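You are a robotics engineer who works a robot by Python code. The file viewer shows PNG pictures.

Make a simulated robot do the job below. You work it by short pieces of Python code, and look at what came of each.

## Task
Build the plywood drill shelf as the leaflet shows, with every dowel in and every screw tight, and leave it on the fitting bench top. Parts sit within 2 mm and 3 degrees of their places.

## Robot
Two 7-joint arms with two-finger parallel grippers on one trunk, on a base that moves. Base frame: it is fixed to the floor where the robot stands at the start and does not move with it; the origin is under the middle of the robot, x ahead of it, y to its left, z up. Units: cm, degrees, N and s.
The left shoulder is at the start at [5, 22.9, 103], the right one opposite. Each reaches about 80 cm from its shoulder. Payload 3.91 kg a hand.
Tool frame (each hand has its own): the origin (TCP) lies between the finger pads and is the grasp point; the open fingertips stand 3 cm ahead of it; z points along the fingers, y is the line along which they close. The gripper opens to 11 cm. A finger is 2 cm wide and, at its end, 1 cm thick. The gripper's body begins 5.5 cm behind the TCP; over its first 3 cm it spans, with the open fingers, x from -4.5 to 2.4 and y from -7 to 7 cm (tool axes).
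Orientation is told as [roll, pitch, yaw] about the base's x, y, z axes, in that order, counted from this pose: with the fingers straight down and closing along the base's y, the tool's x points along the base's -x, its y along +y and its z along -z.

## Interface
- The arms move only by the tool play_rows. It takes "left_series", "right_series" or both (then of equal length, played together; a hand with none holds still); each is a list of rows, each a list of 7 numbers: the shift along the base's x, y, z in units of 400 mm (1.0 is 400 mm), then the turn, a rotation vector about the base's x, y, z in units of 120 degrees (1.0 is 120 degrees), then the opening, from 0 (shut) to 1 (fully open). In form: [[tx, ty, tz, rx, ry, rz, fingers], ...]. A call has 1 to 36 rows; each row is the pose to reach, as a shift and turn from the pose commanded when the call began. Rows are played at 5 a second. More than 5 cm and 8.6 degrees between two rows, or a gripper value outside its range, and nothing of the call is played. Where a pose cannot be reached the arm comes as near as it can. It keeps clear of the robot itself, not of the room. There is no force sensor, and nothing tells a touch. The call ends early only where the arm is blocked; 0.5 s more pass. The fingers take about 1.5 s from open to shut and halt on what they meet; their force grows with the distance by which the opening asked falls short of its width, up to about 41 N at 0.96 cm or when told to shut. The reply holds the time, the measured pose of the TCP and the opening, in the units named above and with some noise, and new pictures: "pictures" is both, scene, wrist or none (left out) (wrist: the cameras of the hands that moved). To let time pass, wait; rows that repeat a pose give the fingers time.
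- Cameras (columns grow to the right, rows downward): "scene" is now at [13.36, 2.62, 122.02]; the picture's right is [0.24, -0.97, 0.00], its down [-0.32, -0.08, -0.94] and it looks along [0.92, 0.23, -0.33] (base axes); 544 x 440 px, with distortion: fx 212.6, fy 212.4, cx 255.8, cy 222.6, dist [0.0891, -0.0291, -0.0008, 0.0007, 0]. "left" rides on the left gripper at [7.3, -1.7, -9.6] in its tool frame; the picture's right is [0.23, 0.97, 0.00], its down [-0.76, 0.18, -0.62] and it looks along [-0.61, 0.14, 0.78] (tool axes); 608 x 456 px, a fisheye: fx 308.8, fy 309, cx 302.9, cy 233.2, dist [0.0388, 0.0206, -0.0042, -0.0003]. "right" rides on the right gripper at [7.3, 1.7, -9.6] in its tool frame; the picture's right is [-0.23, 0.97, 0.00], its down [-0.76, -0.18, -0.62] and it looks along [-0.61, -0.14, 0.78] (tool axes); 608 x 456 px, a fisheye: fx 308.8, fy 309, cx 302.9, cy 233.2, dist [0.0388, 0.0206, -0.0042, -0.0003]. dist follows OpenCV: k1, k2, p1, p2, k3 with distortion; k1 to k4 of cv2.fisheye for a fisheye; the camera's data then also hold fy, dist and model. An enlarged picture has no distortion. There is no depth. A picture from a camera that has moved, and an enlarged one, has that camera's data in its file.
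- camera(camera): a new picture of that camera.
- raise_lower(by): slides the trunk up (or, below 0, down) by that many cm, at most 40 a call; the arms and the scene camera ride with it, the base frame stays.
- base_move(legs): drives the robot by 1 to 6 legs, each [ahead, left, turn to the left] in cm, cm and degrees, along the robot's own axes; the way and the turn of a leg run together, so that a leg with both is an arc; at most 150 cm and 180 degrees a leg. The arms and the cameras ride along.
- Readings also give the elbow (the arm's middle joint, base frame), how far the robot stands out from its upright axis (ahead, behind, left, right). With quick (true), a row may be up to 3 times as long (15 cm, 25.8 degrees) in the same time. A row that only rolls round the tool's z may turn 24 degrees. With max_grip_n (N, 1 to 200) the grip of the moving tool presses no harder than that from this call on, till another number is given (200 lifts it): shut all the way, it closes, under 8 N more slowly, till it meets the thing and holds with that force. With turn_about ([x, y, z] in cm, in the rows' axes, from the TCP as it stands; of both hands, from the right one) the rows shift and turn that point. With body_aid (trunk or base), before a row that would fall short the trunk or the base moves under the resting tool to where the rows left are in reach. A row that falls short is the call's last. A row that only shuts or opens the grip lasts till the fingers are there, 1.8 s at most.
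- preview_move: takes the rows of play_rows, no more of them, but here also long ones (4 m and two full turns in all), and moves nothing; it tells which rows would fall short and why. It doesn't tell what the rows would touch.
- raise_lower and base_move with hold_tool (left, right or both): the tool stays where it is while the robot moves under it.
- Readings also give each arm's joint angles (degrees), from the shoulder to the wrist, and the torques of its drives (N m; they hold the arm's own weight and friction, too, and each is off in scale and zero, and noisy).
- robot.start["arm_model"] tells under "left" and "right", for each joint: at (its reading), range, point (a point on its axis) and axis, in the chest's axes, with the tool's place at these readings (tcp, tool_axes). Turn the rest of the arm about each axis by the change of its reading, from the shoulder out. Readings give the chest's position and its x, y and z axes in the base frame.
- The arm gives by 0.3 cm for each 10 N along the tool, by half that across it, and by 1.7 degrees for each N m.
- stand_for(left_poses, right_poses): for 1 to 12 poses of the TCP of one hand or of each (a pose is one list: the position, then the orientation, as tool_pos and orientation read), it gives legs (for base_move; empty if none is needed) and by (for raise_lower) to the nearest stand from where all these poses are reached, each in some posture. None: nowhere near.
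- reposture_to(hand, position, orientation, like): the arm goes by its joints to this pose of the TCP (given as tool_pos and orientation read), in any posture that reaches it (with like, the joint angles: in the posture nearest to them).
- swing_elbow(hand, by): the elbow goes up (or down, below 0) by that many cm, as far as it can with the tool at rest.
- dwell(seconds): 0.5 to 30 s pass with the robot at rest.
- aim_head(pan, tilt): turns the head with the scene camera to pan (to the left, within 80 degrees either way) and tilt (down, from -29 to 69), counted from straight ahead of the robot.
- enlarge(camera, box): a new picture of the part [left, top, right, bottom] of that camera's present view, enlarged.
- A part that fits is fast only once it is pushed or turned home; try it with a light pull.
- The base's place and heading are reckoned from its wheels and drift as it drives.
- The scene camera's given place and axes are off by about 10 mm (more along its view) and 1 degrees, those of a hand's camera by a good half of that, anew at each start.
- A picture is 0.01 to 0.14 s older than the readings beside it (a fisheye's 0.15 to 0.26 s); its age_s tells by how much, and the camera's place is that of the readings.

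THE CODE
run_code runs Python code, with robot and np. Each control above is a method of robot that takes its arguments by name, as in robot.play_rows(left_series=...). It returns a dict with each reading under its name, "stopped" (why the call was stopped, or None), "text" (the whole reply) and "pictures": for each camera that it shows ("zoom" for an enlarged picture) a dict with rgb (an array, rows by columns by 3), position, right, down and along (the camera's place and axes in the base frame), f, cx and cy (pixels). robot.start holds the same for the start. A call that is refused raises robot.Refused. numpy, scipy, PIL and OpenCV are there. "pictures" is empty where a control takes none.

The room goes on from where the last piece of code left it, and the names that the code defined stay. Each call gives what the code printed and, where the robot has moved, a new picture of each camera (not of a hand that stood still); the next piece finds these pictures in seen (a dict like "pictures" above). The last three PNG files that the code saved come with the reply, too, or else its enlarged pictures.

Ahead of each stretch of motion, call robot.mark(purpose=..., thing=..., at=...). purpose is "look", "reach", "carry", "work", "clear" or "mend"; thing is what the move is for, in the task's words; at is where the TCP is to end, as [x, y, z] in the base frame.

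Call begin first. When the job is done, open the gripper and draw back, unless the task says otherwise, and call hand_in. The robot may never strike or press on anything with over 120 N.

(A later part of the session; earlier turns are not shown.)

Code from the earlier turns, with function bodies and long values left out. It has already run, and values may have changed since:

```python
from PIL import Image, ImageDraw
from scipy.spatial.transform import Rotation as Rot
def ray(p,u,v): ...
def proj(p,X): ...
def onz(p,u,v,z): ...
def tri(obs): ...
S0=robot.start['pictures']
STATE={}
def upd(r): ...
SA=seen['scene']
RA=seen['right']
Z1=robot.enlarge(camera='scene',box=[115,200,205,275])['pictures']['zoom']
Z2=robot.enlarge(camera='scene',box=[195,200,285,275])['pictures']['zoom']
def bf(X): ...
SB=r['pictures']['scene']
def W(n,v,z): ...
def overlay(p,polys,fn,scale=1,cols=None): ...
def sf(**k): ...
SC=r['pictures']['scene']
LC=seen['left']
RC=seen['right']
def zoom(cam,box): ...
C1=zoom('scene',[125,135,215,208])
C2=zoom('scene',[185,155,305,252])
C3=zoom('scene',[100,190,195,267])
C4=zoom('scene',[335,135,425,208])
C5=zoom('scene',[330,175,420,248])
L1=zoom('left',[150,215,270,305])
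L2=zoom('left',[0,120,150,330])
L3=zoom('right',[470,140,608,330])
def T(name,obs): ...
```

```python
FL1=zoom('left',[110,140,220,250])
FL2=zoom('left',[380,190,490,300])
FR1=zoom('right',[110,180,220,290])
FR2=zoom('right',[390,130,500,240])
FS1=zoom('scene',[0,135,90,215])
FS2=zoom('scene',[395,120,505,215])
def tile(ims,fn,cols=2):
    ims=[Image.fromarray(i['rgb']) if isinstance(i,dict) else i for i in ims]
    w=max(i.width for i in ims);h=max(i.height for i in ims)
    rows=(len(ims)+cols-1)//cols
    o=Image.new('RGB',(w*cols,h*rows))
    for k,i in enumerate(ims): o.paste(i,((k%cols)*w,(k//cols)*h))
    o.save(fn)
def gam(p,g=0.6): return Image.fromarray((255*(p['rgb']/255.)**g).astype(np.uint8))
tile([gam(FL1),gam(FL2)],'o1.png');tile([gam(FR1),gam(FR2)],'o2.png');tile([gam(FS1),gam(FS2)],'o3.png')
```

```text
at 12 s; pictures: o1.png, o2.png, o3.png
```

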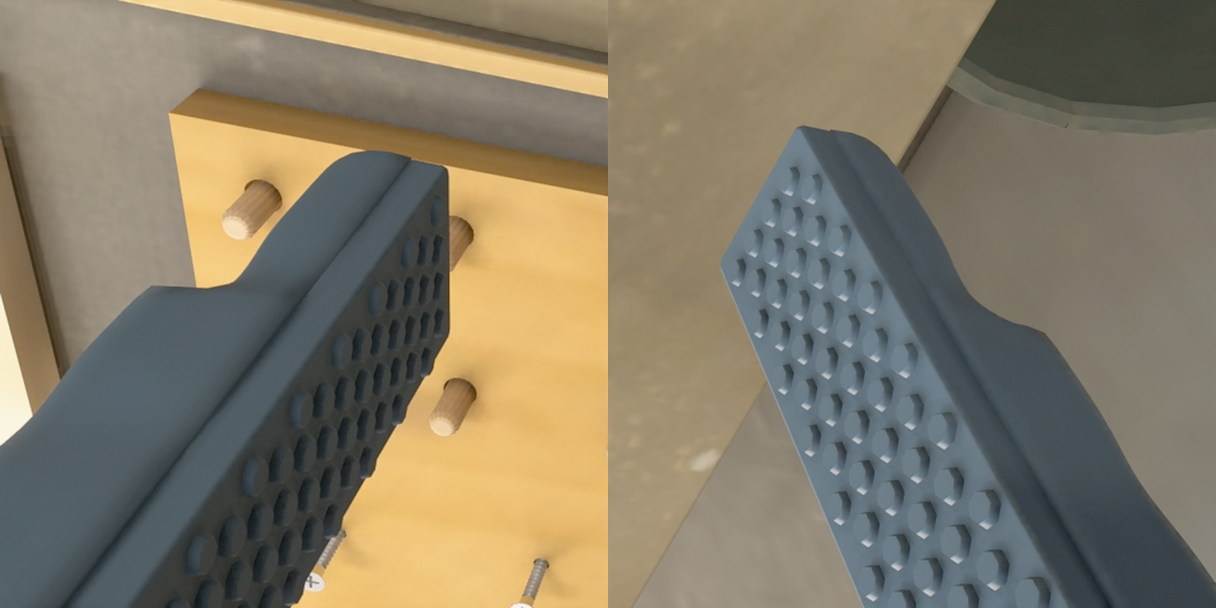

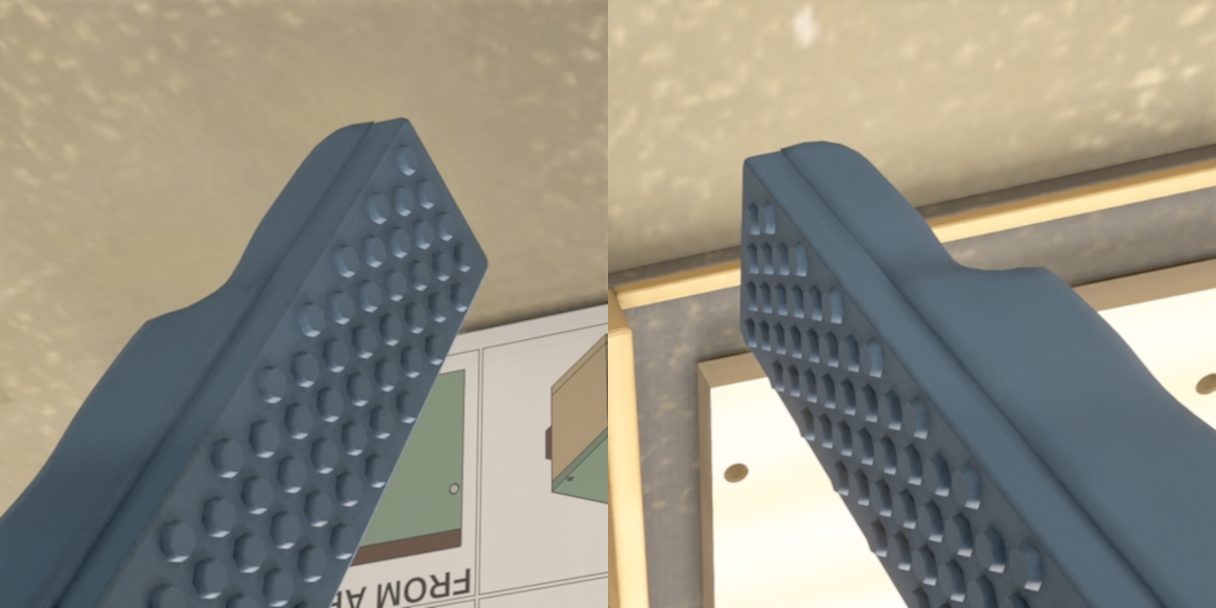

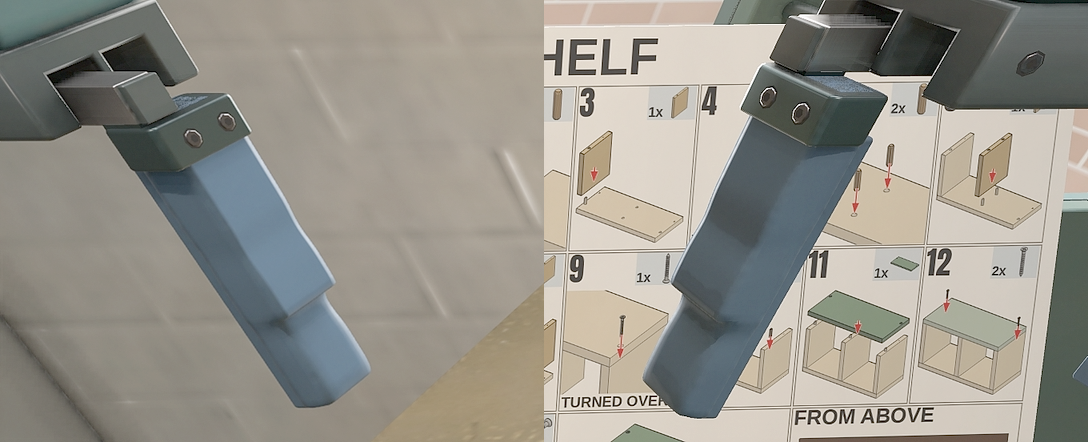

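```python
np.set_printoptions(precision=4)
for p in (LC,L1,L2,FL1,FL2): print(p['position'],p['right'],p['along'])
for p in (SC,C1,C2,C3): print(p['position'],p['right'],p['along'])
rr=[robot.camera(camera='left') for i in range(4)]
for r in rr: print(r.get('left_tool_pos'),r.get('left_orientation'),r['pictures']['left']['position'])
print(rr[0]['text'])
np.set_printoptions(precision=2)
```

```text
[ 58.23  59.59 112.01] [-0.3995  0.9167  0.0006] [ 0.5716  0.2496 -0.7816]
[ 58.23  59.59 112.01] [-0.3995  0.9167  0.0006] [ 0.5716  0.2496 -0.7816]
[ 58.23  59.59 112.01] [-0.3995  0.9167  0.0006] [ 0.5716  0.2496 -0.7816]
[ 58.23  59.59 112.01] [-0.3995  0.9167  0.0006] [ 0.5716  0.2496 -0.7816]
[ 58.23  59.59 112.01] [-0.3995  0.9167  0.0006] [ 0.5716  0.2496 -0.7816]
[ 42.44  20.98 118.73] [ 0.1826 -0.9832  0.    ] [ 0.7756  0.1441 -0.6146]
[ 42.44  20.98 118.73] [ 0.1826 -0.9832  0.    ] [ 0.7756  0.1441 -0.6146]
[ 42.44  20.98 118.73] [ 0.1826 -0.9832  0.    ] [ 0.7756  0.1441 -0.6146]
[ 42.44  20.98 118.73] [ 0.1826 -0.9832  0.    ] [ 0.7756  0.1441 -0.6146]
None None [ 58.23  59.59 112.01]
None None [ 58.23  59.59 112.01]
None None [ 58.23  59.59 112.01]
None None [ 58.23  59.59 112.01]
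taken
at 12 s; pictures: none, as the robot has not moved
```

```python
from scipy.optimize import least_squares
from scipy import ndimage as ndi
R0=np.diag([-1.,1,-1])
def rpy2R(o): return Rot.from_euler('xyz',o,degrees=True).as_matrix()@R0
def R2rpy(R): return Rot.from_matrix(R@R0).as_euler('xyz',degrees=True)
def camR(p):
    M=np.stack([p['right'],p['down'],p['along']],1); u,s,vt=np.linalg.svd(M); return u@vt
def mountR(sg):
    a=np.radians(13.13)*sg; b=np.radians(38.57)
    rad=np.array([np.cos(a),np.sin(a),0]); right=np.array([-np.sin(a),np.cos(a),0])
    along=-np.sin(b)*rad+np.array([0,0,np.cos(b)]); down=np.cross(along,right)
    return np.stack([right,down,along],1)
MR={'left':mountR(-1),'right':mountR(1)}
MP={'left':np.array([7.28,-1.70,-9.57]),'right':np.array([7.28,1.70,-9.57])}
def toolof(p,h):
    R=camR(p)@MR[h].T; return np.array(p['position'])-R@MP[h],R
for h,p in (('left',S0['left']),('right',S0['right']),('right',RA),('left',LC),('right',RC)):
    P,R=toolof(p,h); print(h,P,R2rpy(R))
def blob(p,u,v,r=14,dark=True,ch=None):
    g=p['rgb'].astype(float); g=g.mean(2) if ch is None else g[:,:,ch]
    u0,v0=int(round(u)),int(round(v))
    a,b=max(0,v0-r),max(0,u0-r)
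    w=g[a:v0+r+1,b:u0+r+1]
    bg=np.median(np.concatenate([w[0],w[-1],w[:,0],w[:,-1]]))
    c=w[max(0,v0-a-1):v0-a+2,max(0,u0-b-1):u0-b+2]
    fg=np.percentile(w,3) if dark else np.percentile(w,97)
    th=0.5*(bg+fg) if dark else 0.5*(bg+fg)
    m=ndi.binary_fill_holes(w<th if dark else w>th)
    lab,n=ndi.label(m)
    if n==0: return u,v
    cs=np.array(ndi.center_of_mass(m,lab,range(1,n+1))); ar=ndi.sum(m,lab,range(1,n+1))
    k=np.argmin(np.hypot(cs[:,0]+a-v,cs[:,1]+b-u)+100*(ar<0.2*ar.max()))
    return cs[k,1]+b,cs[k,0]+a
def bl(p,u,v,r=14): return (p,)+blob(p,u,v,r)
CAM={id(p):'scene' for p in (SA,SB,Z1,Z2,SC,C1,C2,C3,FS1,FS2)}
for p in (L1,L2,FL1,FL2,LC,S0['left']): CAM[id(p)]='left'
for p in (L3,FR1,FR2,RC,RA,S0['right']): CAM[id(p)]='right'
ERR={c:np.zeros(6) for c in ('scene','left','right')}
def fix(p,cam=None,e=None,base=None):
    cam=cam or CAM[id(p)]; e=ERR[cam] if e is None else e
    R=camR(p); P=np.array(p['position'])+R@e[:3]; R=R@Rot.from_rotvec(np.radians(e[3:])).as_matrix()
    if base is not None:
        Q=Rot.from_euler('z',base[2],degrees=True).as_matrix(); P=Q@P+np.array([base[0],base[1],0]); R=Q@R
    q=dict(p); q.update(position=P,right=R[:,0],down=R[:,1],along=R[:,2]); return q
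OLD={id(p) for p in (SA,SB,Z1,Z2,S0['left'],S0['right'],RA)}
pts={
'hL':[bl(C2,72,367),bl(L2,440,204),bl(L3,395,162),bl(Z2,34,334,10)],
'hMf':[bl(C2,311,363),bl(L2,141,151),bl(L3,122,213),bl(Z2,239,337,10)],
'hMb':[bl(C2,309,292),bl(L2,207,264),bl(Z2,252,291,10)],
'hR':[bl(FR2,736-608,472,20),bl(Z2,447,340,10)],
'sL':[bl(C2,91,296,8),bl(L3,344,260,8),bl(Z2,61,289,6)],
'sR':[bl(C2,526,289,7),bl(Z2,445,294,6)],
'bFL':[(C2,48,408),(L2,440,146),(L3,441,102),(Z2,8,360)],
'bFR':[(FR2,710-608,386),(Z2,459,366)],
'bBL':[(C2,88,266),(L3,336,300),(Z2,62,269)],
'railR':[(C2,496,200),(L2,45,365),(Z2,441,233)],
'railL':[(C2,114,206),(C1,508,394),(Z2,96,229)],
'topR':[(C2,394,162),(L2,222,442),(Z2,360,207)],
'topL':[(C2,38,155),(C1,406,325),(Z2,37,190)],
'topFL':[(C2,19,178),(C1,381,355),(L3,389,402),(Z2,17,206)],
's0':[(C3,430,129),(L1,67,257),(L3,509,273),(Z1,417,257)],
's1':[(C3,312,132),(L1,285,289),(Z1,338,256)],
's2':[(C3,196,133),(L1,497,320),(Z1,260,255)],
's3':[(C3,453,77),(L1,80,378),(L3,467,333),(Z1,437,230)],
's4':[(C3,344,79),(L1,284,406),(L3,574,317),(Z1,363,229)],
's5':[(C3,231,82),(L1,486,432),(Z1,287,228)],
'blkFR':[(C3,436,333),(L3,527,70),(FL1,171,114),(Z1,400,369)],
'u1FR':[(C1,333,150),(L3,541,567),(Z1,462,71)],
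'u1pil':[(C1,362,263),(L3,441,470)],
'u2FR':[(C1,358,115),(L3,497,607),(Z1,485,52)],
'u1h':[bl(C1,138,148,11),bl(Z1,341,68,7)],
'u2h':[bl(C1,173,110,11),bl(Z1,364,50,7)],
'u3h':[bl(C1,205,77,11),bl(Z1,386,35,7)],
}
PL,RL=toolof(LC,'left');PR,RR=toolof(RC,'right')
known=[(FL1,447,168,PL+RL@[1,-5.5,3]),(FL1,449,334,PL+RL@[-1,-5.5,3]),(FL2,195,125,PL+RL@[1,5.5,3]),(FL2,113,264,PL+RL@[-1,5.5,3]),
(FR1,405,118,PR+RR@[1,-5.5,3]),(FR1,488,263,PR+RR@[-1,-5.5,3]),(FR2,137,158,PR+RR@[1,5.5,3]),(FR2,133,331,PR+RR@[-1,5.5,3]),
(FS1,297,406,PL+RL@[1,-5.5,3]),(FS2,174,416,PR+RR@[1,5.5,3])]
names=list(pts)
X0=np.array([tri(pts[n])[0] for n in names])
def res(x,pr=False):
    E={'scene':x[:6],'left':x[6:12],'right':x[12:18]}; b=x[18:21]; X=x[21:].reshape(-1,3)
    cache={}
    def F(p):
        if id(p) not in cache: cache[id(p)]=fix(p,e=E[CAM[id(p)]],base=b if id(p) in OLD else None)
        return cache[id(p)]
    out=[]
    for n,Xi in zip(names,X):
        o=[(proj(F(p),Xi)[0]-[u,v]) for p,u,v in pts[n]]
        if pr: print(n,Xi,bf(Xi),np.round(np.array(o).ravel(),1))
        out+=list(np.array(o).ravel())
    for p,u,v,K in known:
        o=proj(F(p),K)[0]-[u,v]
        if pr: print('k',o)
        out+=list(o/4)
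    D=dict(zip(names,X))
    for grp in (['hL','hMf','hMb','hR','sL','sR','bFL','bFR','bBL','railR','railL'],['s0','s1','s2','s3','s4','s5'],['u1FR','u2FR','u1h','u2h','u3h']):
        z=np.array([D[g][2] for g in grp]); out+=list((z-z.mean())/0.04)
    out+=list(x[:3]/0.7)+list(x[3:6]/0.7)+list(x[6:9]/0.4)+list(x[9:12]/0.4)+list(x[12:15]/0.4)+list(x[15:18]/0.4)+list(b/[1,1,1])
    return np.array(out)
sol=least_squares(res,np.concatenate([np.zeros(21),X0.ravel()]),loss='soft_l1',f_scale=2)
res(sol.x,True); print(sol.x[:21].reshape(-1,3))
C=np.linalg.inv(sol.jac.T@sol.jac); print(np.sqrt(np.diag(C))[:24].reshape(-1,3))
```

```text
left [ 42.64  36.78 102.46] [-0.05 -0.04 -0.02]
right [ 35.15  -0.1  106.87] [ 0.04  0.01 -0.03]
right [ 35.31 -27.3  106.81] [0.17 0.09 0.04]
left [ 65.08  62.58 102.44] [ 0.04 -0.01 10.42]
right [ 69.59  -1.67 106.73] [ 0.03 -0.04 10.45]
hL [82.23 42.22 80.95] [22.5  22.64 80.95] [ 0.3 -0.1  0.4  0.   0.1 -0.4  0.3 -0.2]
hMf [85.05 28.27 80.94] [22.1   8.41 80.94] [-0.1  0.1  0.  -0.3  0.1  0.4  0.1 -0.1]
hMb [91.89 29.65 80.95] [29.09  8.21 80.95] [-0.1  0.3  0.2 -0.   0.3 -0.1]
hR [87.78 14.33 80.95] [21.63 -5.79 80.95] [-0.1  0.1 -0.2  0.3]
sL [89.08 43.6  80.94] [29.49 22.44 80.94] [ 0.3  0.2  0.3  0.2  0.  -0.1]
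sR [94.69 15.68 80.95] [28.66 -6.03 80.95] [-0.5  0.3  0.6 -0.2]
bFL [78.7  42.29 80.94] [19.08 23.5  80.94] [ 0.1  0.  -0.   0.1 -0.7 -0.9 -0.9 -1.7]
bFR [84.46 12.9  80.95] [18.07 -6.43 80.95] [0.  0.1 0.  0.3]
bBL [92.3  45.03 80.94] [32.95 23.11 80.94] [-0.5  0.2  0.  -0.3  0.6 -0.6]
railR [105.51  17.93  80.94] [39.71 -6.27 80.94] [-0.3  0.4 -0.2  0.2  0.1 -0.4]
railL [99.9  45.83 80.94] [40.53 22.17 80.94] [-0.2  0.5  0.3 -0.2 -0.2 -0.3]
topR [111.04  26.13  80.26] [46.95  0.48 80.26] [ 0.3  1.1  0.   0.4 -0.2 -0.7]
topL [105.36  53.96  81.52] [47.68 28.87 81.52] [-0.1  0.1  0.3 -0.2 -0.3  0.1]
topFL [101.74  53.96  81.53] [44.14 29.68 81.53] [ 0.1 -0.2  0.1  0.4 -0.2 -0.1 -0.5 -0.6]
s0 [89.4  52.25 82.51] [31.74 30.79 82.51] [-0.7  0.3 -0.5 -0.2 -0.1  1.3 -0.9 -0.2]
s1 [88.15 58.07 82.55] [31.83 36.75 82.55] [ 0.8 -0.5  0.5 -0.4 -0.1 -0.2]
s2 [86.97 63.92 82.55] [32.   42.71 82.55] [ 0.2  0.6  0.2  0.1  0.3 -0.1]
s3 [94.22 53.2  82.54] [36.65 30.64 82.54] [-0.1  0.4  0.1 -0.2  0.3  0.9  0.8  0.2]
s4 [93.07 59.04 82.52] [36.85 36.58 82.52] [ 0.1  0.2 -0.   0.2  0.6  0.1  0.8  0.5]
s5 [91.76 65.02 82.54] [36.91 42.7  82.54] [-0.3 -0.1 -0.1  0.2  0.3  1. ]
blkFR [77.59 46.74 80.15] [18.99 28.09 80.15] [ 0.1  0.2  0.4  1.4 -0.1 -0.1 -0.4  1.3]
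u1FR [104.92  55.85  92.47] [47.68 30.81 92.47] [ 0.3 -4.   0.5 -3.1  0.5 -0.8]
u1pil [104.14  55.24  85.93] [46.77 30.4  85.93] [0.2 1.3 0.3 1.5]
u2FR [109.91  56.66  92.54] [52.72 30.48 92.54] [ 0.2 -4.  -1.1 -2.3 -2.6  1.3]
u1h [102.95  66.12  92.51] [48.07 41.26 92.51] [ 0.4 -0.5 -0.8  0.9]
u2h [108.39  67.24  92.51] [53.61 41.13 92.51] [ 0.1 -0.3 -0.2  0.7]
u3h [115.29  69.19  92.51] [60.77 41.48 92.51] [-1.3 -0.4  3.5  1.4]
k [ 0.52 -3.67]
k [0.42 5.69]
k [-0.73 -3.42]
k [-1.79  4.27]
k [-1.38 -3.04]
k [3.03 6.96]
k [-1.81 -7.01]
k [-0.51  2.62]
k [-0.81  0.62]
k [-3.98  0.  ]
[[ 0.66 -0.03 -0.84]
 [ 0.07  0.52  0.53]
 [-0.1  -0.44  0.28]
 [ 0.41  0.07  0.09]
 [ 0.22  0.1   0.74]
 [ 0.4   0.25 -0.18]
 [-0.14 -0.27  0.24]]
[[0.18 0.08 0.1 ]
 [0.09 0.17 0.08]
 [0.04 0.05 0.05]
 [0.17 0.13 0.09]
 [0.04 0.05 0.05]
 [0.17 0.1  0.1 ]
 [0.15 0.14 0.1 ]
 [0.1  0.07 0.1 ]]
at 12 s; pictures: none, as the robot has not moved
```

```python
ERR['scene'],ERR['left'],ERR['right']=sol.x[:6].copy(),sol.x[6:12].copy(),sol.x[12:18].copy(); BOLD=sol.x[18:21].copy()
def F(p): return fix(p,base=BOLD if id(p) in OLD else None)
def TF(obs): return tri([(F(p),u,v) for p,u,v in obs])
print('bench FL',TF([(SA,14,312),(S0['left'],557,212),(LC,517,37)]))
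print('bench FR',TF([(SA,503,319),(RA,234,311),(RC,19,160)]))
print('batten L front top', TF([(C2,161,427),(L2,320,91),(L3,290,98)]))
print('tray FL',TF([(SC,79,257),(LC,323,160)]))
def vert(p,u,v,X):
    # height where the ray passes the vertical through X
    o,d=ray(F(p),u,v); t=((X[:2]-o[:2])@d[:2])/(d[:2]@d[:2]); Y=o+t*d; return Y[2],np.linalg.norm(Y[:2]-X[:2])
D=dict(zip(names,sol.x[21:].reshape(-1,3)))
print('board bottom',vert(C2,55,427,D['bFL']),vert(L2,456,134,D['bFL']))
print('block bottom',vert(C3,440,358,D['blkFR']),vert(FL1,200,89,D['blkFR']))
print('top bottom',vert(C1,384,378,D['topFL']))
```

```text
bench FL (array([47.19, 81.09, 77.37]), [0.1, 0.2, 0.12])
bench FR (array([ 74.92, -50.29,  77.54]), [0.47, 0.27, 0.28])
batten L front top (array([79.08, 35.91, 79.54]), [0.42, 0.17, 0.28])
tray FL (array([70.11, 66.96, 81.26]), [0.16, 0.16])
board bottom (np.float64(79.38750968531157), np.float64(0.12621674804947475)) (np.float64(79.42014857714858), np.float64(0.070116443584837))
block bottom (np.float64(78.63706017562117), np.float64(0.15668270168741752)) (np.float64(78.57195363890497), np.float64(0.007506873573069708))
top bottom (np.float64(80.05799988822704), np.float64(0.11566309507998983))
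at 12 s; pictures: none, as the robot has not moved
```

```python
HB=11.7
QB=Rot.from_euler('z',HB,degrees=True).as_matrix()
tB=QB@np.array([(QB.T@np.array([61.05,15.4,0]))[0],0,0])
def toB(X): return (np.array(X,float)-tB)@QB
def frB(X): return np.array(X,float)@QB.T+tB
def FB(p,cam=None):
    q=fix(p,cam,base=BOLD if id(p) in OLD else None)
    q['position']=toB(q['position'])
    for k in('right','down','along'): q[k]=QB.T@q[k]
    return q
for n in names: print(n,toB(D[n]))
print('base',toB([29.82,18.64,0]))
C7=zoom('scene',[262,185,352,268]);CAM[id(C7)]='scene'
R1=zoom('right',[370,160,450,290]);CAM[id(R1)]='right'
print('bench',toB([47.19,81.09,77.37]),toB([74.92,-50.29,77.54]))
```

```text
hL [26.18 24.67 80.95]
hMf [26.11 10.44 80.94]
hMb [33.09 10.4  80.95]
hR [25.96 -3.77 80.95]
sL [33.17 24.63 80.94]
sR [32.99 -3.85 80.95]
bFL [22.74 25.45 80.94]
bFR [22.41 -4.5  80.95]
bBL [36.61 25.38 80.94]
railR [44.05 -3.84 80.94]
railL [44.22 24.62 80.94]
topR [51.13  3.07 80.26]
topL [51.21 31.47 81.52]
topFL [47.66 32.2  81.53]
s0 [35.23 33.03 82.51]
s1 [35.19 38.99 82.55]
s2 [35.22 44.95 82.55]
s3 [40.15 32.99 82.54]
s4 [40.21 38.94 82.52]
s5 [40.13 45.06 82.54]
blkFR [22.55 30.04 80.15]
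u1FR [51.17 33.42 92.47]
u1pil [50.27 32.98 85.93]
u2FR [56.21 33.2  92.54]
u1h [51.32 43.87 92.51]
u2h [56.87 43.86 92.51]
u3h [64.02 44.37 92.51]
base [-29.92  12.21   0.  ]
bench [-0.25 69.84 77.37] [  0.26 -64.44  77.54]
at 12 s; pictures: 062_zoom.png, 063_zoom.png
```

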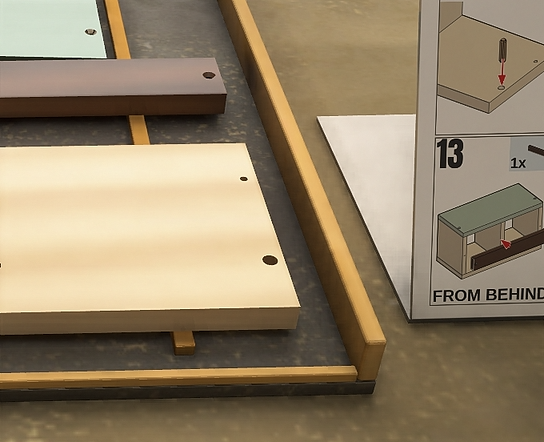

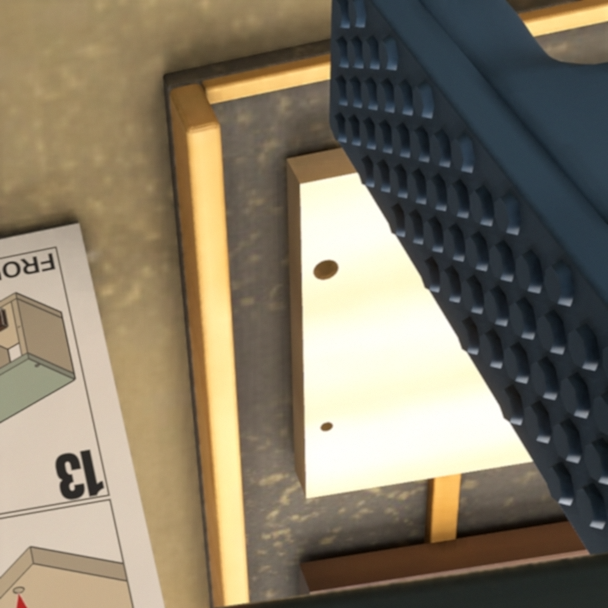

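```python
def TB(obs): 
    X,e=tri([(FB(p),u,v) for p,u,v in obs]); return X,e
def ZB(p,u,v,z): return onz(FB(p),u,v,z)
print('wall in',TB([(C7,366,342),(R1,219,123)]),'out',TB([(C7,386,342),(R1,187,128)]))
print('wall far',ZB(R1,248,598,81.2))
print('tray corner bottom',TB([(C7,375,393),(R1,163,75)]))
print('board',TB([(C7,299,306),(R1,299,183)]),TB([(C7,245,143),(R1,306,497)]),'bottom',TB([(C7,297,329),(R1,286,158)]))
print('batten R top',ZB(C7,175,346,79.35),ZB(C7,194,346,79.35),ZB(C7,105,0,79.35),ZB(C7,119,0,79.35))
print('batten L',ZB(C2,153,428,79.35),ZB(C2,170,428,79.35))
print('rail',[ZB(C2,u,v,80.95) for u,v in [(108,191),(502,184),(511,216),(100,223)]])
print('top',ZB(C2,52,96,81.53),ZB(C2,394,105,80.25),ZB(C2,408,186,80.25))
print('dowel feet',[ZB(C3,u,v,80.15) for u,v in [(399,308),(294,310),(191,312),(87,314),(427,236),(330,238),(233,240),(136,242)]])
print('dowel tops',TB([(C3,420,208),(L1,203,95),(L3,541,188)]),TB([(C3,322,210),(L1,387,126)]),TB([(C3,224,212),(L1,564,156)]),TB([(C3,391,278),(FL1,235,227),(L3,596,105)]))
print('upr tops',[ZB(C1,u,v,92.5) for u,v in [(67,153),(333,150),(339,138),(78,142),(106,115),(358,115),(362,103),(115,105),(143,82),(380,80),(384,70),(151,73)]])
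print('rack',ZB(C1,154,375,80.1),ZB(C1,347,372,80.1),ZB(C1,351,357,80.1))
print('leaflet',ZB(C7,411,322,77.45),ZB(SC,496,242,77.45))
```

```text
wall in (array([19.46, -6.85, 81.46]), [0.01, 0.01]) out (array([19.38, -7.77, 81.5 ]), [0.01, 0.01])
wall far [41.08 -6.95 81.2 ]
tray corner bottom (array([19.24, -7.82, 78.27]), [0.06, 0.06])
board (array([22.46, -4.51, 81.  ]), [0.03, 0.03]) (array([36.12, -4.6 , 81.15]), [0.06, 0.06]) bottom (array([22.29, -4.55, 79.66]), [0.03, 0.03])
batten R top [21.6   1.59 79.35] [21.57  0.66 79.35] [57.51  1.3  79.35] [57.47  0.26 79.35]
batten L [22.54 19.68 79.35] [22.51 18.69 79.35]
rail [array([46.44, 25.35, 80.95]), array([46.39, -4.73, 80.95]), array([41.84, -4.57, 80.95]), array([41.98, 25.31, 80.95])]
top [61.82 32.3  81.53] [61.56  2.12 80.25] [47.52  2.34 80.25]
dowel feet [array([24.27, 32.16, 80.15]), array([24.3 , 36.95, 80.15]), array([24.33, 41.64, 80.15]), array([24.37, 46.36, 80.15]), array([29.41, 32.2 , 80.15]), array([29.43, 36.94, 80.15]), array([29.44, 41.66, 80.15]), array([29.46, 46.37, 80.15])]
dowel tops (array([31.91, 34.92, 79.29]), [1.55, 0.94, 0.81]) (array([34.26, 40.16, 77.03]), [0.92, 0.92]) (array([34.56, 45.65, 76.77]), [0.97, 0.97]) (array([24.19, 32.08, 82.06]), [0.04, 0.02, 0.04])
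upr tops [array([50.64, 47.36, 92.5 ]), array([50.52, 33.27, 92.5 ]), array([52.23, 33.36, 92.5 ]), array([52.18, 47.39, 92.5 ]), array([56.22, 47.39, 92.5 ]), array([55.68, 33.1 , 92.5 ]), array([57.59, 33.3 , 92.5 ]), array([57.81, 47.48, 92.5 ]), array([61.67, 47.24, 92.5 ]), array([61.48, 33.08, 92.5 ]), array([63.27, 33.22, 92.5 ]), array([63.27, 47.32, 92.5 ])]
rack [48.37 45.66 80.1 ] [48.3  34.58 80.1 ] [50.02 34.74 80.1 ]
leaflet [ 24.8  -11.57  77.45] [ 25.1  -54.95  77.45]
at 12 s; pictures: none, as the robot has not moved
```

```python
from scipy.spatial.transform import Slerp
def ori(roll=0,pitch=0,yaw=0): return rpy2R([roll,pitch,yaw])
def RV(v): return Rot.from_rotvec(np.radians(np.array(v,float))).as_matrix()
def V(*a): return np.array(a,float)
def meas(h):
    p=robot.camera(camera=h)['pictures'][h]; P,R=toolof(p,h); return toB(P),QB.T@R
CMD={}
def resync(h,op=None):
    P,R=meas(h); CMD[h]=[P,R,CMD[h][2] if op is None else op]
resync('left',11);resync('right',11)
def ang(Ra,Rb): return np.degrees(np.linalg.norm(Rot.from_matrix(Rb@Ra.T).as_rotvec()))
def wp(p=None,R=None,o=None,v=18,w=38,t=0): return dict(p=p,R=R,o=o,v=v,w=w,t=t)
def plan(paths,smooth=0.5,start=None):
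    # paths: hand -> list of waypoints (same count); gives poses at 5 a second
    hs=list(paths); n=len(paths[hs[0]]); dt=0.02
    cur={h:list((start or CMD)[h]) for h in hs}; tr={h:[[],[],[]] for h in hs}
    for i in range(n):
        T=0.04; nx={}
        for h in hs:
            w=paths[h][i]; c=cur[h]
            nx[h]=[c[0] if w['p'] is None else np.array(w['p'],float),c[1] if w['R'] is None else w['R'],c[2] if w['o'] is None else w['o']]
            T=max(T,w['t'],np.linalg.norm(nx[h][0]-c[0])/w['v'],ang(c[1],nx[h][1])/w['w'],abs(nx[h][2]-c[2])/7.)
        m=int(np.ceil(T/dt)); s=np.arange(1,m+1)/m
        for h in hs:
            c=cur[h]; tr[h][0]+=list(c[0]+np.outer(s,nx[h][0]-c[0]))
            tr[h][1]+=list(Slerp([0,1],Rot.from_matrix([c[1],nx[h][1]]))(s).as_quat())
            tr[h][2]+=list(c[2]+s*(nx[h][2]-c[2])); cur[h]=nx[h]
    k=max(1,int(smooth/dt)); out={}
    for h in hs:
        c=(start or CMD)[h]
        X=np.column_stack([np.array(tr[h][0]),np.array(tr[h][1]),tr[h][2]])
        x0=np.concatenate([c[0],Rot.from_matrix(c[1]).as_quat(),[c[2]]])
        X=np.vstack([np.tile(x0,(k,1)),X,np.tile(X[-1],(k-1,1))]) if k>1 else np.vstack([x0,X])
        for j in range(1,len(X)):
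            if X[j,3:7]@X[j-1,3:7]<0: X[j,3:7]*=-1
        Y=np.array([X[j:j+k].mean(0) for j in range(len(X)-k+1)])
        N=int(np.ceil((len(Y)-1)/10)); idx=np.arange(1,N+1)/N*(len(Y)-1)
        Y=np.stack([np.interp(idx,np.arange(len(Y)),Y[:,j]) for j in range(8)],1)
        out[h]=[[y[:3],Rot.from_quat(y[3:7]).as_matrix(),y[7]] for y in Y]
    return out
def torows(seq,c):
    return [list(map(float,np.concatenate([QB@(p-c[0])/40,QB@Rot.from_matrix(R@c[1].T).as_rotvec(degrees=True)/120,[min(1,max(0,o/11))]]))) for p,R,o in seq]
def report(hs):
    for h in hs:
        P,R=meas(h); c=CMD[h]
        print(h,'at',P,'rpy',R2rpy(R),'| off',P-c[0],Rot.from_matrix(R@c[1].T).as_rotvec(degrees=True),'| w',STATE[h+'_width'],'q',STATE[h+'_joint angles'],'elbow',toB(STATE[h+'_elbow']))
def play(seqs,quiet=False,**kw):
    hs=list(seqs); N=len(seqs[hs[0]]); i=0
    nch=int(np.ceil(N/36)); sz=int(np.ceil(N/nch))
    while i<N:
        j=min(N,i+sz)
        while j>i+1 and max(ang(CMD[h][1],s[1]) for h in hs for s in seqs[h][i:j])>176: j-=1
        r=upd(robot.play_rows(**{h+'_series':torows(seqs[h][i:j],CMD[h]) for h in hs},**kw))
        for h in hs: CMD[h]=list(seqs[h][j-1])
        if r['stopped']:
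            print('STOPPED',r['stopped']); print(r['text'].split('\n')[-1])
            for h in hs: resync(h)
            report(hs); raise RuntimeError('stopped')
        i=j
    if not quiet: report(hs)
    return r
def prev(seqs,step=1):
    hs=list(seqs); N=len(seqs[hs[0]]); idx=np.unique(np.linspace(0,N-1,min(N,36)).round().astype(int))
    r=robot.preview_move(**{h+'_series':torows([seqs[h][i] for i in idx],CMD[h]) for h in hs})
    print(N,'rows:',r['text']); return r
def move(left=None,right=None,smooth=0.5,dry=False,quiet=False,**kw):
    paths={h:p for h,p in(('left',left),('right',right)) if p is not None}
    s=plan(paths,smooth)
    return prev(s) if dry else play(s,quiet=quiet,**kw)
def grip(h,o,n=1,**kw):
    c=CMD[h]; return play({h:[[c[0],c[1],o]]*n},**kw)
RLc=ori(-9,0,-0.5);RRc=ori(9,0,-0.5)
def tcp_for(X,R,loc): return np.array(X,float)-R@np.array(loc,float)
cL=V(29.67,25.42,79.75);cR=V(29.45,-4.52,79.75)
pL=tcp_for(cL+V(0,0.9,4),RLc,[0,5.5,3]);pR=tcp_for(cR+V(0,-0.55,4),RRc,[0,-5.5,3])
print(CMD['left'][0],CMD['right'][0],pL,pR)
PATH=dict(left=[wp(V(20,34,97),ori(-5,0,-0.5)),wp(pL,RLc)],right=[wp(V(16,-2,98),ori(5,0,-0.5)),wp(pR,RRc)])
move(**PATH,dry=True)
print(TB([(C4,40,0),(C5,12,0)]) if False else '')
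print('leaflet TL',TB([(SA,284,192),(SC,338,128)]))
```

```text
[ 13.52  48.09 102.44] [  4.91 -15.74 106.73] [29.63 21.36 87.57] [29.49 -0.11 87.57]
14 rows: left hand would fall short: row 10, 11, 12, 13, 14 (row 10: joint 1, 2 at its end (1 is at the shoulder); short by 1.3 cm and 0.0 degrees; another posture of the arm reaches the last pose; with body_aid the robot looks for a place from which the rows are in reach)

leaflet TL (array([ 34.32,  -9.24, 105.77]), [0.09, 0.09])
at 12 s; pictures: scene
```

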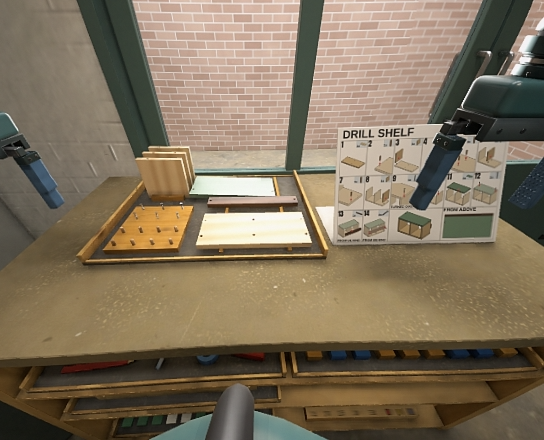

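```python
AM=robot.start['arm_model']
def fk(h,q,pts=False):
    m=AM[h]; R=np.eye(3); t=np.zeros(3); P=[]
    for i in range(7):
        a=np.array(m['axis'][i]);a=a/np.linalg.norm(a);p=np.array(m['point'][i])
        P.append(R@p+t)
        Ri=Rot.from_rotvec(a*np.radians(q[i]-m['at'][i])).as_matrix()
        t=t+R@(p-Ri@p); R=R@Ri
    X=R@np.array(m['tcp'])+t; Rt=R@np.array(m['tool_axes']).T
    return (X,Rt,P) if pts else (X,Rt)
def stance():
    c=toB(STATE['chest position']); a=STATE['chest axes'][0]
    return np.array([c[0],c[1],c[2],np.degrees(np.arctan2(a[1],a[0]))-HB])
def ik(h,p,R,q0,st=None,wq=0.002):
    st=stance() if st is None else st; Q=RV([0,0,st[3]])
    pc=Q.T@(np.array(p)-st[:3]); Rc=Q.T@R
    lo,hi=np.array(AM[h]['range']).T
    def f(q):
        X,Rt=fk(h,q); return np.concatenate([X-pc,0.3*Rot.from_matrix(Rt@Rc.T).as_rotvec(degrees=True),wq*(q-q0)])
    s=least_squares(f,np.clip(q0,lo+1e-3,hi-1e-3),bounds=(lo,hi),max_nfev=60)
    e=f(s.x); P=fk(h,s.x,True)[2]
    return s.x,np.linalg.norm(e[:6]),Q@P[3]+st[:3]
def postures(h,p,R,st=None,n=24,seed=0):
    rg=np.random.default_rng(seed); lo,hi=np.array(AM[h]['range']).T; out=[]
    for i in range(n):
        q,e,el=ik(h,p,R,rg.uniform(lo,hi)*0.8,st)
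        if e<0.3: out.append((min((q-lo).min(),(hi-q).min()),q,el))
    for m,q,el in sorted(out,key=lambda o:-o[0])[:10]: print('  m%.0f'%m,q.round(0),el.round(0))
print(stance())
print(np.linalg.norm(fk('left',[90,0,0,2,0,0,0],True)[2][5]-V(5,22.9,0)),fk('left',[0,0,0,0,0,0,0]))
print('left');postures('left',pL,RLc)
print('right');postures('right',pR,RRc)
C8=zoom('scene',[325,110,415,183]);CAM[id(C8)]='scene'
```

```text
[-29.92  12.21 102.97  -1.25]
61.065562898849414 (array([  5.01,  22.9 , -80.01]), array([[-1.,  0.,  0.],
       [ 0.,  1.,  0.],
       [-0.,  0., -1.]]))
left
  m31 [  97.   19.  -96.   58.  -75.   84. -140.] [  6.  42. 106.]
  m28 [  94.   19.  -90.   58.  -81.   87. -140.] [  6.  42. 105.]
  m28 [  93.   19.  -90.   58.  -81.   87. -140.] [  6.  42. 105.]
  m26 [ 91.  19. -85.  58.  95. -89.  41.] [  6.  42. 104.]
  m20 [  85.   17.  -72.   58.  -96.   95. -139.] [  6.  42. 101.]
  m5 [  72.    9.  -42.   58.   56. -110.   35.] [ 5. 38. 95.]
  m4 [  71.    8.  -38.   58.   52. -111.   34.] [ 5. 37. 94.]
  m3 [  71.    7.  -37.   58.   50. -112.   34.] [ 5. 37. 94.]
  m0 [  68.    4.  -29.   58.   42. -115.   30.] [ 5. 35. 93.]
  m0 [  68.    4.  -29.   58.   41. -115.   30.] [ 5. 35. 93.]
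right
  m29 [  96.   19.  -96.   57.  -75.   84. -143.] [  4. -19. 106.]
  m28 [  94.   19.  -90.   57.  -81.   87. -143.] [  4. -20. 105.]
  m27 [  93.   19.  -89.   57.  -81.   88. -142.] [  4. -20. 105.]
  m25 [ 91.  19. -85.  57.  95. -90.  38.] [  4. -19. 104.]
  m19 [  85.   17.  -72.   57.  -96.   96. -142.] [  4. -19. 101.]
  m5 [  73.    9.  -41.   57.   55. -110.   32.] [  4. -15.  95.]
  m4 [  71.    8.  -38.   57.   51. -111.   31.] [  4. -15.  95.]
  m3 [  71.    8.  -37.   57.   50. -112.   31.] [  4. -14.  94.]
  m0 [  69.    4.  -28.   57.   41. -115.   27.] [  4. -13.  93.]
  m0 [  69.    4.  -28.   57.   41. -115.   27.] [  4. -13.  93.]
at 12 s; pictures: 068_zoom.png
```

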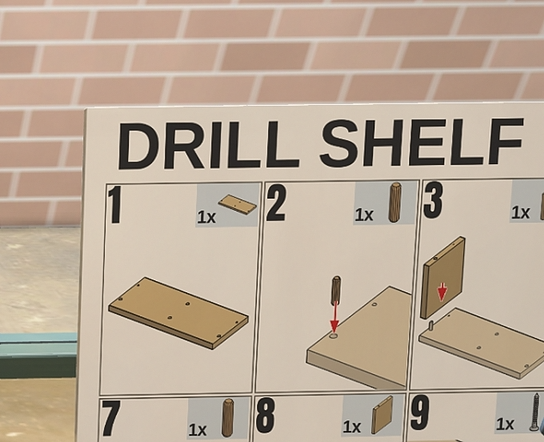

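```python
o,d=ray(FB(C8),86,107); print('leaflet TL',o+d*(-11.57-o[1])/d[1])
def mark(purpose,thing,p): robot.mark(purpose=purpose,thing=thing,at=[round(float(x),1) for x in frB(p)])
def repost(h,p,R,like):
    r=upd(robot.reposture_to(hand=h,position=[float(x) for x in frB(p)],orientation=[float(x) for x in R2rpy(QB@R)],like=[float(x) for x in like]))
    if r['stopped']: print('STOPPED',r['text'])
    CMD[h]=[np.array(p,float),R,CMD[h][2]]; report([h]); return r
PICS=[]
def shot(cam):
    p=robot.camera(camera=cam)['pictures'][cam]; CAM[id(p)]=cam; PICS.append(p); return p
def zoom(cam,box):
    p=robot.enlarge(camera=cam,box=[int(round(b)) for b in box])['pictures']['zoom']; CAM[id(p)]=cam; PICS.append(p); return p
def zat(cam,X,half=45):
    p=shot(cam); u,v=proj(FB(p),X)[0]; H,Wd=p['rgb'].shape[:2]
    hv=half*(H/Wd if cam=='scene' else 1)
    u=np.clip(u,half,Wd-half);v=np.clip(v,hv,H-hv)
    return zoom(cam,[u-half,v-hv,u+half,v+hv])
p1=V(26,24,95)
mark('reach','base board',pL)
q,e,el=ik('left',p1,RLc,V(100,25,-90,60,95,-88,41));print(q,e,el)
repost('left',p1,RLc,q)
LA=shot('left')
```

```text
leaflet TL [ 40.32 -11.57 104.09]
[100.56  26.82 -87.42  70.19 102.84 -93.67  45.67] 0.00022415020441880038 [  3.9   46.59 108.29]
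left at [26.08 24.12 95.06] rpy [-9.03 -0.01 -0.48] | off [0.08 0.12 0.06] [-0.03 -0.01  0.02] | w 11.0 q [98.8, 26.8, -84.3, 70.4, 100.6, -95.2, 46.2] elbow [  4.15  46.76 107.43]
at 17 s; pictures: scene, left
```

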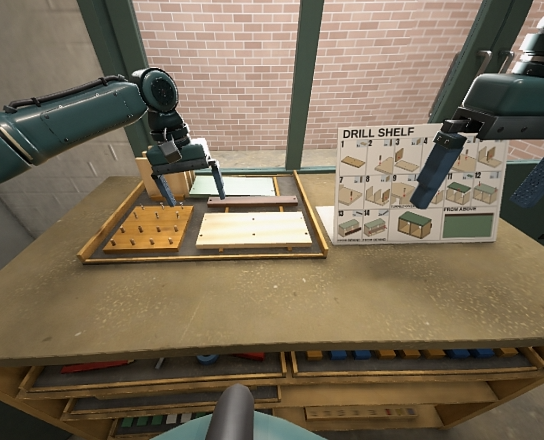

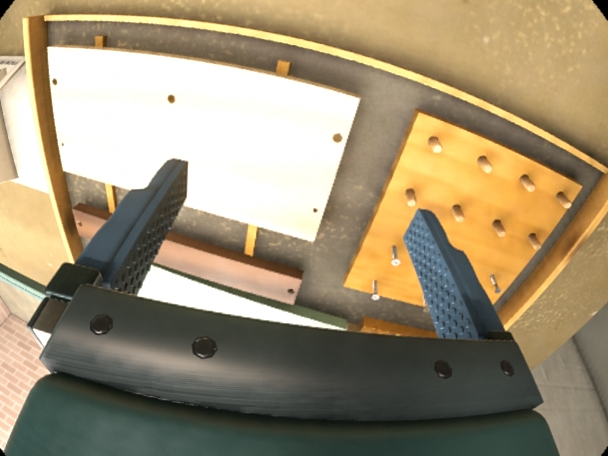

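```python
PT={n:toB(D[n]) for n in names}
OBS=[(p,n,u,v) for n in names for p,u,v in pts[n]]
def crop(p,u,v,r=40,s=3,marks=()):
    u0,v0=int(round(u)),int(round(v))
    im=Image.fromarray(p['rgb']).crop((u0-r,v0-r,u0+r,v0+r)).resize((2*r*s,2*r*s),Image.BICUBIC); d=ImageDraw.Draw(im)
    for (a,b),c in marks:
        x,y=(a-u0+r+0.5)*s,(b-v0+r+0.5)*s; d.line([x-6,y,x+6,y],fill=c);d.line([x,y-6,x,y+6],fill=c)
    return im
def see(cam,nm,dark=True,rad=0.4,half=50,add=True,ch=None):
    ims=[]
    for n in nm:
        p=zat(cam,PT[n],half); q=FB(p); u,v=proj(q,PT[n])[0]
        px=p['f']/((PT[n]-q['position'])@q['along'])
        rd=0.2 if n[0]=='s' and n[1] in 'LR' else rad
        r=int(rd*px*1.6+0.25*px)
        a,b=blob(p,u,v,r,dark,ch)
        print(n,'off mm',np.round((np.array([a-u,b-v]))/px*10,2))
        if add: OBS.append((p,n,a,b))
        ims.append(crop(p,u,v,50,2,[((u,v),'red'),((a,b),'lime')]))
    return ims
ims=see('left',['hL','sL','hMf','hR'])
LAd=zoom('left',[400,120,530,250]);LAs=zoom('left',[340,220,440,320])
mark('reach','base board',pL)
move(left=[wp(V(27.5,23,92)),wp(pL,RLc,v=10)],right=[wp(V(17,-2,97),ori(5,0,-0.5)),wp(pR,RRc,v=14)])
ims+=see('left',['hL','sL'])+see('right',['hR','sR'])
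tile(ims,'o1.png',4)
```

```text
hL off mm [-0.34  2.28]
sL off mm [-0.43  2.3 ]
hMf off mm [-0.06  2.24]
hR off mm [0.2 3. ]
left at [29.56 21.38 87.55] rpy [-9.11  0.13 -0.5 ] | off [-0.07  0.03 -0.02] [-0.11  0.13  0.  ] | w 11.0 q [91.4, 18.8, -86.0, 58.5, 95.7, -88.6, 40.7] elbow [  5.72  42.3  104.03]
right at [29.49 -0.14 87.56] rpy [ 8.83 -0.1  -0.75] | off [-0.   -0.03 -0.02] [-0.17 -0.1  -0.25] | w 11.04 q [97.4, 18.6, -98.4, 57.3, -73.9, 83.3, -143.0] elbow [  4.31 -19.32 106.56]
hL off mm [-1.15 -0.46]
sL off mm [-0.99 -0.94]
hR off mm [1.61 2.38]
sR off mm [1.24 0.41]
at 20 s; pictures: scene, right, left, o1.png
```

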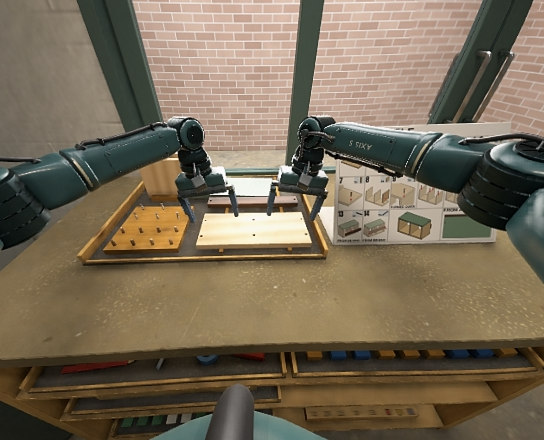

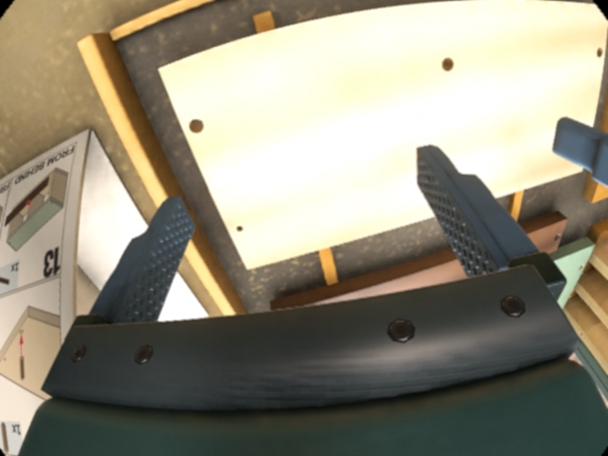

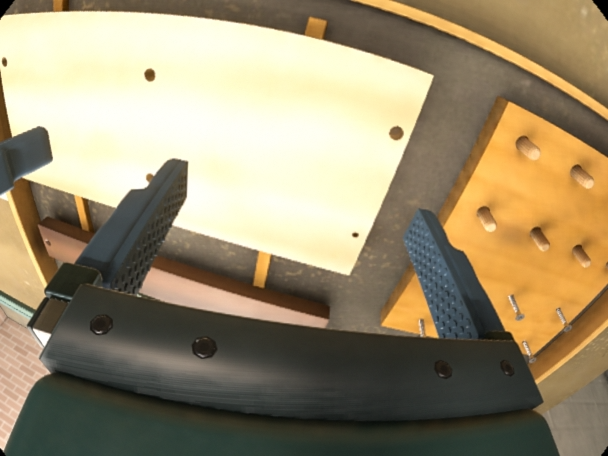

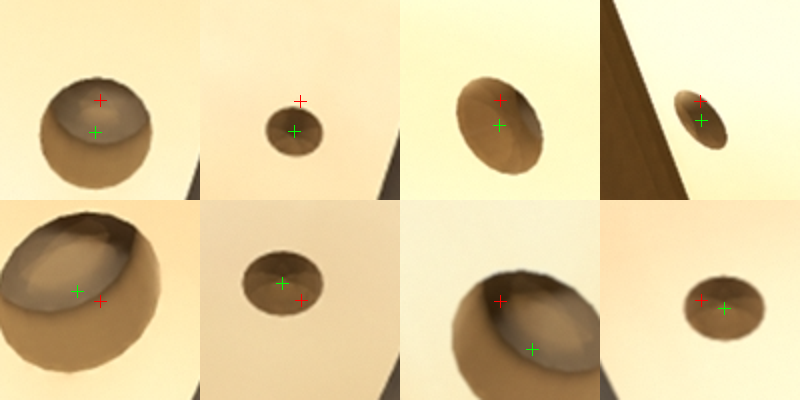

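```python
np.set_printoptions(precision=3)
for i in range(5):
    r=upd(robot.dwell(seconds=0.5))
    a=toolof(robot.camera(camera='left')['pictures']['left'],'left');b=toolof(robot.camera(camera='right')['pictures']['right'],'right')
    s=robot.camera(camera='scene')['pictures']['scene']
    print(r['left_tool_pos'],r['left_orientation'],a[0],R2rpy(a[1]),'|',r['right_tool_pos'],b[0],R2rpy(b[1]),s['position'],r['chest position'],r['left_joint angles'])
np.set_printoptions(precision=2)
```

```text
[86.34, 39.72, 87.61] [-9.1, 0.0, 11.2] [86.204 39.672 87.588] [-9.142  0.107 11.176] | [90.61, 18.56, 87.73] [90.489 18.606 87.576] [ 8.825 -0.184 10.908] [ 42.44  20.98 118.78] [29.9, 18.6, 103.13] [91.4, 18.9, -86.0, 58.6, 95.7, -88.6, 40.7]
[86.34, 39.73, 87.62] [-9.1, 0.0, 11.2] [86.205 39.684 87.599] [-9.145  0.097 11.192] | [90.61, 18.56, 87.74] [90.489 18.595 87.586] [ 8.83  -0.182 10.9  ] [ 42.44  20.98 118.78] [29.9, 18.6, 103.13] [91.5, 18.9, -86.0, 58.6, 95.7, -88.6, 40.7]
[86.34, 39.73, 87.62] [-9.1, 0.0, 11.2] [86.205 39.685 87.599] [-9.146  0.097 11.2  ] | [90.61, 18.55, 87.73] [90.489 18.594 87.586] [ 8.829 -0.181 10.89 ] [ 42.44  20.98 118.78] [29.9, 18.6, 103.13] [91.5, 18.9, -86.0, 58.6, 95.7, -88.6, 40.7]
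[86.34, 39.73, 87.62] [-9.1, 0.0, 11.2] [86.204 39.685 87.599] [-9.144  0.102 11.195] | [90.61, 18.55, 87.73] [90.488 18.594 87.585] [ 8.829 -0.175 10.893] [ 42.44  20.98 118.78] [29.9, 18.6, 103.13] [91.5, 18.9, -86.0, 58.6, 95.7, -88.6, 40.7]
[86.34, 39.73, 87.62] [-9.1, 0.0, 11.2] [86.204 39.684 87.598] [-9.145  0.104 11.195] | [90.61, 18.56, 87.73] [90.487 18.594 87.585] [ 8.829 -0.173 10.896] [ 42.44  20.98 118.78] [29.9, 18.6, 103.13] [91.5, 18.9, -86.0, 58.6, 95.7, -88.6, 40.7]
at 22 s; pictures: scene
```

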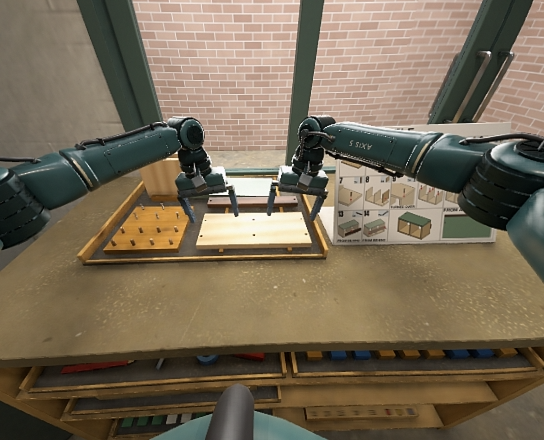

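```python
ims=see('left',['hMf'])+see('right',['hMf'])
KN=[(p,u,v,toB(K)) for p,u,v,K in known]
# finger pads look 1.9 wide: use the middle of each tip edge
def FBe(p,E,b):
    q=fix(p,e=E[CAM[id(p)]],base=b if id(p) in OLD else None)
    q['position']=toB(q['position'])
    for k in('right','down','along'): q[k]=QB.T@q[k]
    return q
def BA(OBS,pr=True,groups=None,pose_sig=None):
    nm=sorted({o[1] for o in OBS}); nm=[n for n in nm if sum(o[1]==n for o in OBS)>1]
    OB=[o for o in OBS if o[1] in nm]
    keys=sorted({(CAM[id(o[0])],)+tuple(np.round(o[0]['position'],0)) for o in OB if CAM[id(o[0])]!='scene'}) if pose_sig else []
    def res(x,pr=False):
        E={'scene':x[:6],'left':x[6:12],'right':x[12:18]}; b=x[18:21]; pw=x[21]; X=dict(zip(nm,x[22:22+3*len(nm)].reshape(-1,3))); dp=dict(zip(keys,x[22+3*len(nm):].reshape(-1,3)))
        cache={}
        def Fq(p,usedp=True):
            if (id(p),usedp) not in cache:
                q=FBe(p,E,b); k=(CAM[id(p)],)+tuple(np.round(p['position'],0))
                if usedp and k in dp: q['position']=q['position']+dp[k]
                cache[(id(p),usedp)]=q
            return cache[(id(p),usedp)]
        out=[];rep={}
        for p,n,u,v in OB:
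            q=Fq(p); e=proj(q,X[n])[0]-[u,v]; px=p['f']/((X[n]-q['position'])@q['along'])
            out+=list(e/np.hypot(0.8,0.01*px)); rep.setdefault(n,[]).append(CAM[id(p)][0]+str(np.round(e/px*10,1)))
        for (p,u,v,K),(P_,R_) in zip(KN,[(PL,RL)]*4+[(PR,RR)]*4+[(PL,RL),(PR,RR)]):
            loc=R_.T@(frB(K)-P_); loc[0]*=pw
            e=proj(Fq(p,False),toB(P_+R_@loc))[0]-[u,v]; out+=list(e/3)
            if pr: print('k',e,end=' ')
        for grp in groups or []:
            z=np.array([X[g][2] for g in grp if g in X]); out+=list((z-z.mean())/0.03)
        out+=list(x[:3]/0.7)+list(x[3:6]/0.7)+list(x[6:9]/0.4)+list(x[9:12]/0.4)+list(x[12:15]/0.4)+list(x[15:18]/0.4)+list(b/[1,1,1])+[(pw-1)/0.05]
        if pose_sig: out+=list(x[22+3*len(nm):]/pose_sig)
        if pr:
            print()
            for n in nm: print(n,X[n],' '.join(rep[n]))
            for k in dp: print(k,dp[k])
        return np.array(out)
    x0=np.concatenate([ERR['scene'],ERR['left'],ERR['right'],BOLD,[0.95],np.array([PT[n] for n in nm]).ravel(),np.zeros(3*len(keys))])
    s=least_squares(res,x0,loss='soft_l1',f_scale=2,x_scale='jac',max_nfev=25)
    res(s.x,pr); print('cost',s.cost,s.x[:21].reshape(-1,3),s.x[21])
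    return s.x,nm
GR=[['hL','hMf','hMb','hR','sL','sR','bFL','bFR','bBL','railR','railL'],['s0','s1','s2','s3','s4','s5'],['u1h','u2h','u3h']]
OBS=[o for o in OBS if o[1] not in('u1FR','u2FR')]
x,nm=BA(OBS,groups=GR)
```

```text
hMf off mm [-0.57 -0.19]
hMf off mm [-0.25  1.2 ]
k [-3.15 -4.55] k [-3.63 -2.44] k [-2.68 -0.96] k [0.01 0.61] k [ 5.81 -1.85] k [ 5.05 -0.62] k [-0.49  1.83] k [-0.06  1.14] k [-5.98 -4.13] k [-2.67  1.05] 
bBL [36.65 25.37 80.86] s[-0.3 -0.2] r[-0.  -0.6] s[ 0.5 -0.7]
bFL [22.78 25.38 80.85] s[ 0.1 -0.1] l[-0.2  0.1] r[-0.1 -0.3] s[-0.6 -1.1]
bFR [22.63 -4.56 80.87] r[0.1 0. ] s[0.2 0.3]
blkFR [22.6  29.97 80.  ] s[0.1 0.2] r[0.3 0.9] l[-0.  0.] s[-0.3  1.2]
hL [26.24 24.61 80.85] s[ 0.2 -0.2] l[0.1 0.2] r[ 0.  -0.1] s[ 0.3 -0.1] l[-0.4 -2. ] l[0.2 0.4]
hMb [33.14 10.37 80.88] s[0.1 0.2] l[0.2 0. ] s[0.2 0.1]
hMf [26.18 10.37 80.9 ] s[ 0.1 -0.2] l[0.1 0.1] r[ 0. -0.] s[ 0.2 -0.1] l[-0.2 -1.7] l[0.2 0.4] r[-0. -0.]
hR [26.23 -3.81 80.9 ] r[0.1 0.4] s[-0.  -0.2] l[ 1.4 -0.1] r[-0.1 -0. ]
railL [44.17 24.63 80.87] s[-0.1  0.3] s[ 0.2 -0.1] s[-0.3 -0.2]
railR [44.1  -3.79 80.88] s[0.1 0.5] l[0.1 0.2] s[0.1 0.1]
s0 [35.26 33.04 82.38] s[-0.4  0.1] l[-0.2 -0. ] r[-0.2  0.5] s[-0.8 -0.1]
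s1 [35.2 39.  82.4] s[ 0.4 -0.3] l[ 0.1 -0.1] s[-0.3 -0.1]
s2 [35.22 44.97 82.39] s[0.1 0.2] l[0.  0.1] s[-0.1 -0.1]
s3 [40.16 33.01 82.4 ] s[-0.1  0.2] l[0.  0.1] r[-0.1 -0.1] s[0.5 0.3]
s4 [40.2  38.96 82.38] s[0.  0.1] l[-0.   0.2] r[ 0.3 -0.3] s[0.5 0.4]
s5 [40.1  45.08 82.39] s[-0.2 -0. ] l[-0.1  0.1] s[-0.   0.8]
sL [33.22 24.58 80.85] s[ 0.5 -0.1] r[-0.2 -0.1] s[ 0.3 -0.1] l[-0.2 -2.1] l[0.2 0.7]
sR [33.2  -3.84 80.87] s[-0.5 -0.2] s[ 0.3 -0. ] r[-0. -0.]
topFL [47.69 32.26 81.42] s[ 0.  -0.4] s[ 0.  -0.1] r[-0.4 -1. ] s[-0.6 -0.7]
topL [51.19 31.53 81.4 ] s[-0.1  0.1] s[ 0.2 -0.1] s[-0.4  0.1]
topR [51.12  3.16 80.2 ] s[0.4 1. ] l[-0.   0.5] s[-0.4 -0.3]
u1h [50.04 43.36 92.82] s[0.2 0. ] s[-0.6 -0.2]
u1pil [50.21 33.02 85.88] s[0.  0.1] r[0.  0.2]
u2h [55.47 43.37 92.82] s[0.1 0.1] s[-0.2 -0.3]
u3h [62.5  43.9  92.83] s[-0.7 -0. ] s[3.2 0.4]
cost 137.9855001816748 [[ 0.92 -0.05 -0.64]
 [ 0.04  0.3   0.34]
 [-0.07 -0.34  0.35]
 [ 0.73  0.06 -0.04]
 [ 0.24 -0.    0.67]
 [-0.07  0.14 -0.47]
 [-0.08 -0.29  0.21]] 0.9506833679229924
at 22 s; pictures: 117_zoom.png, 119_zoom.png
```

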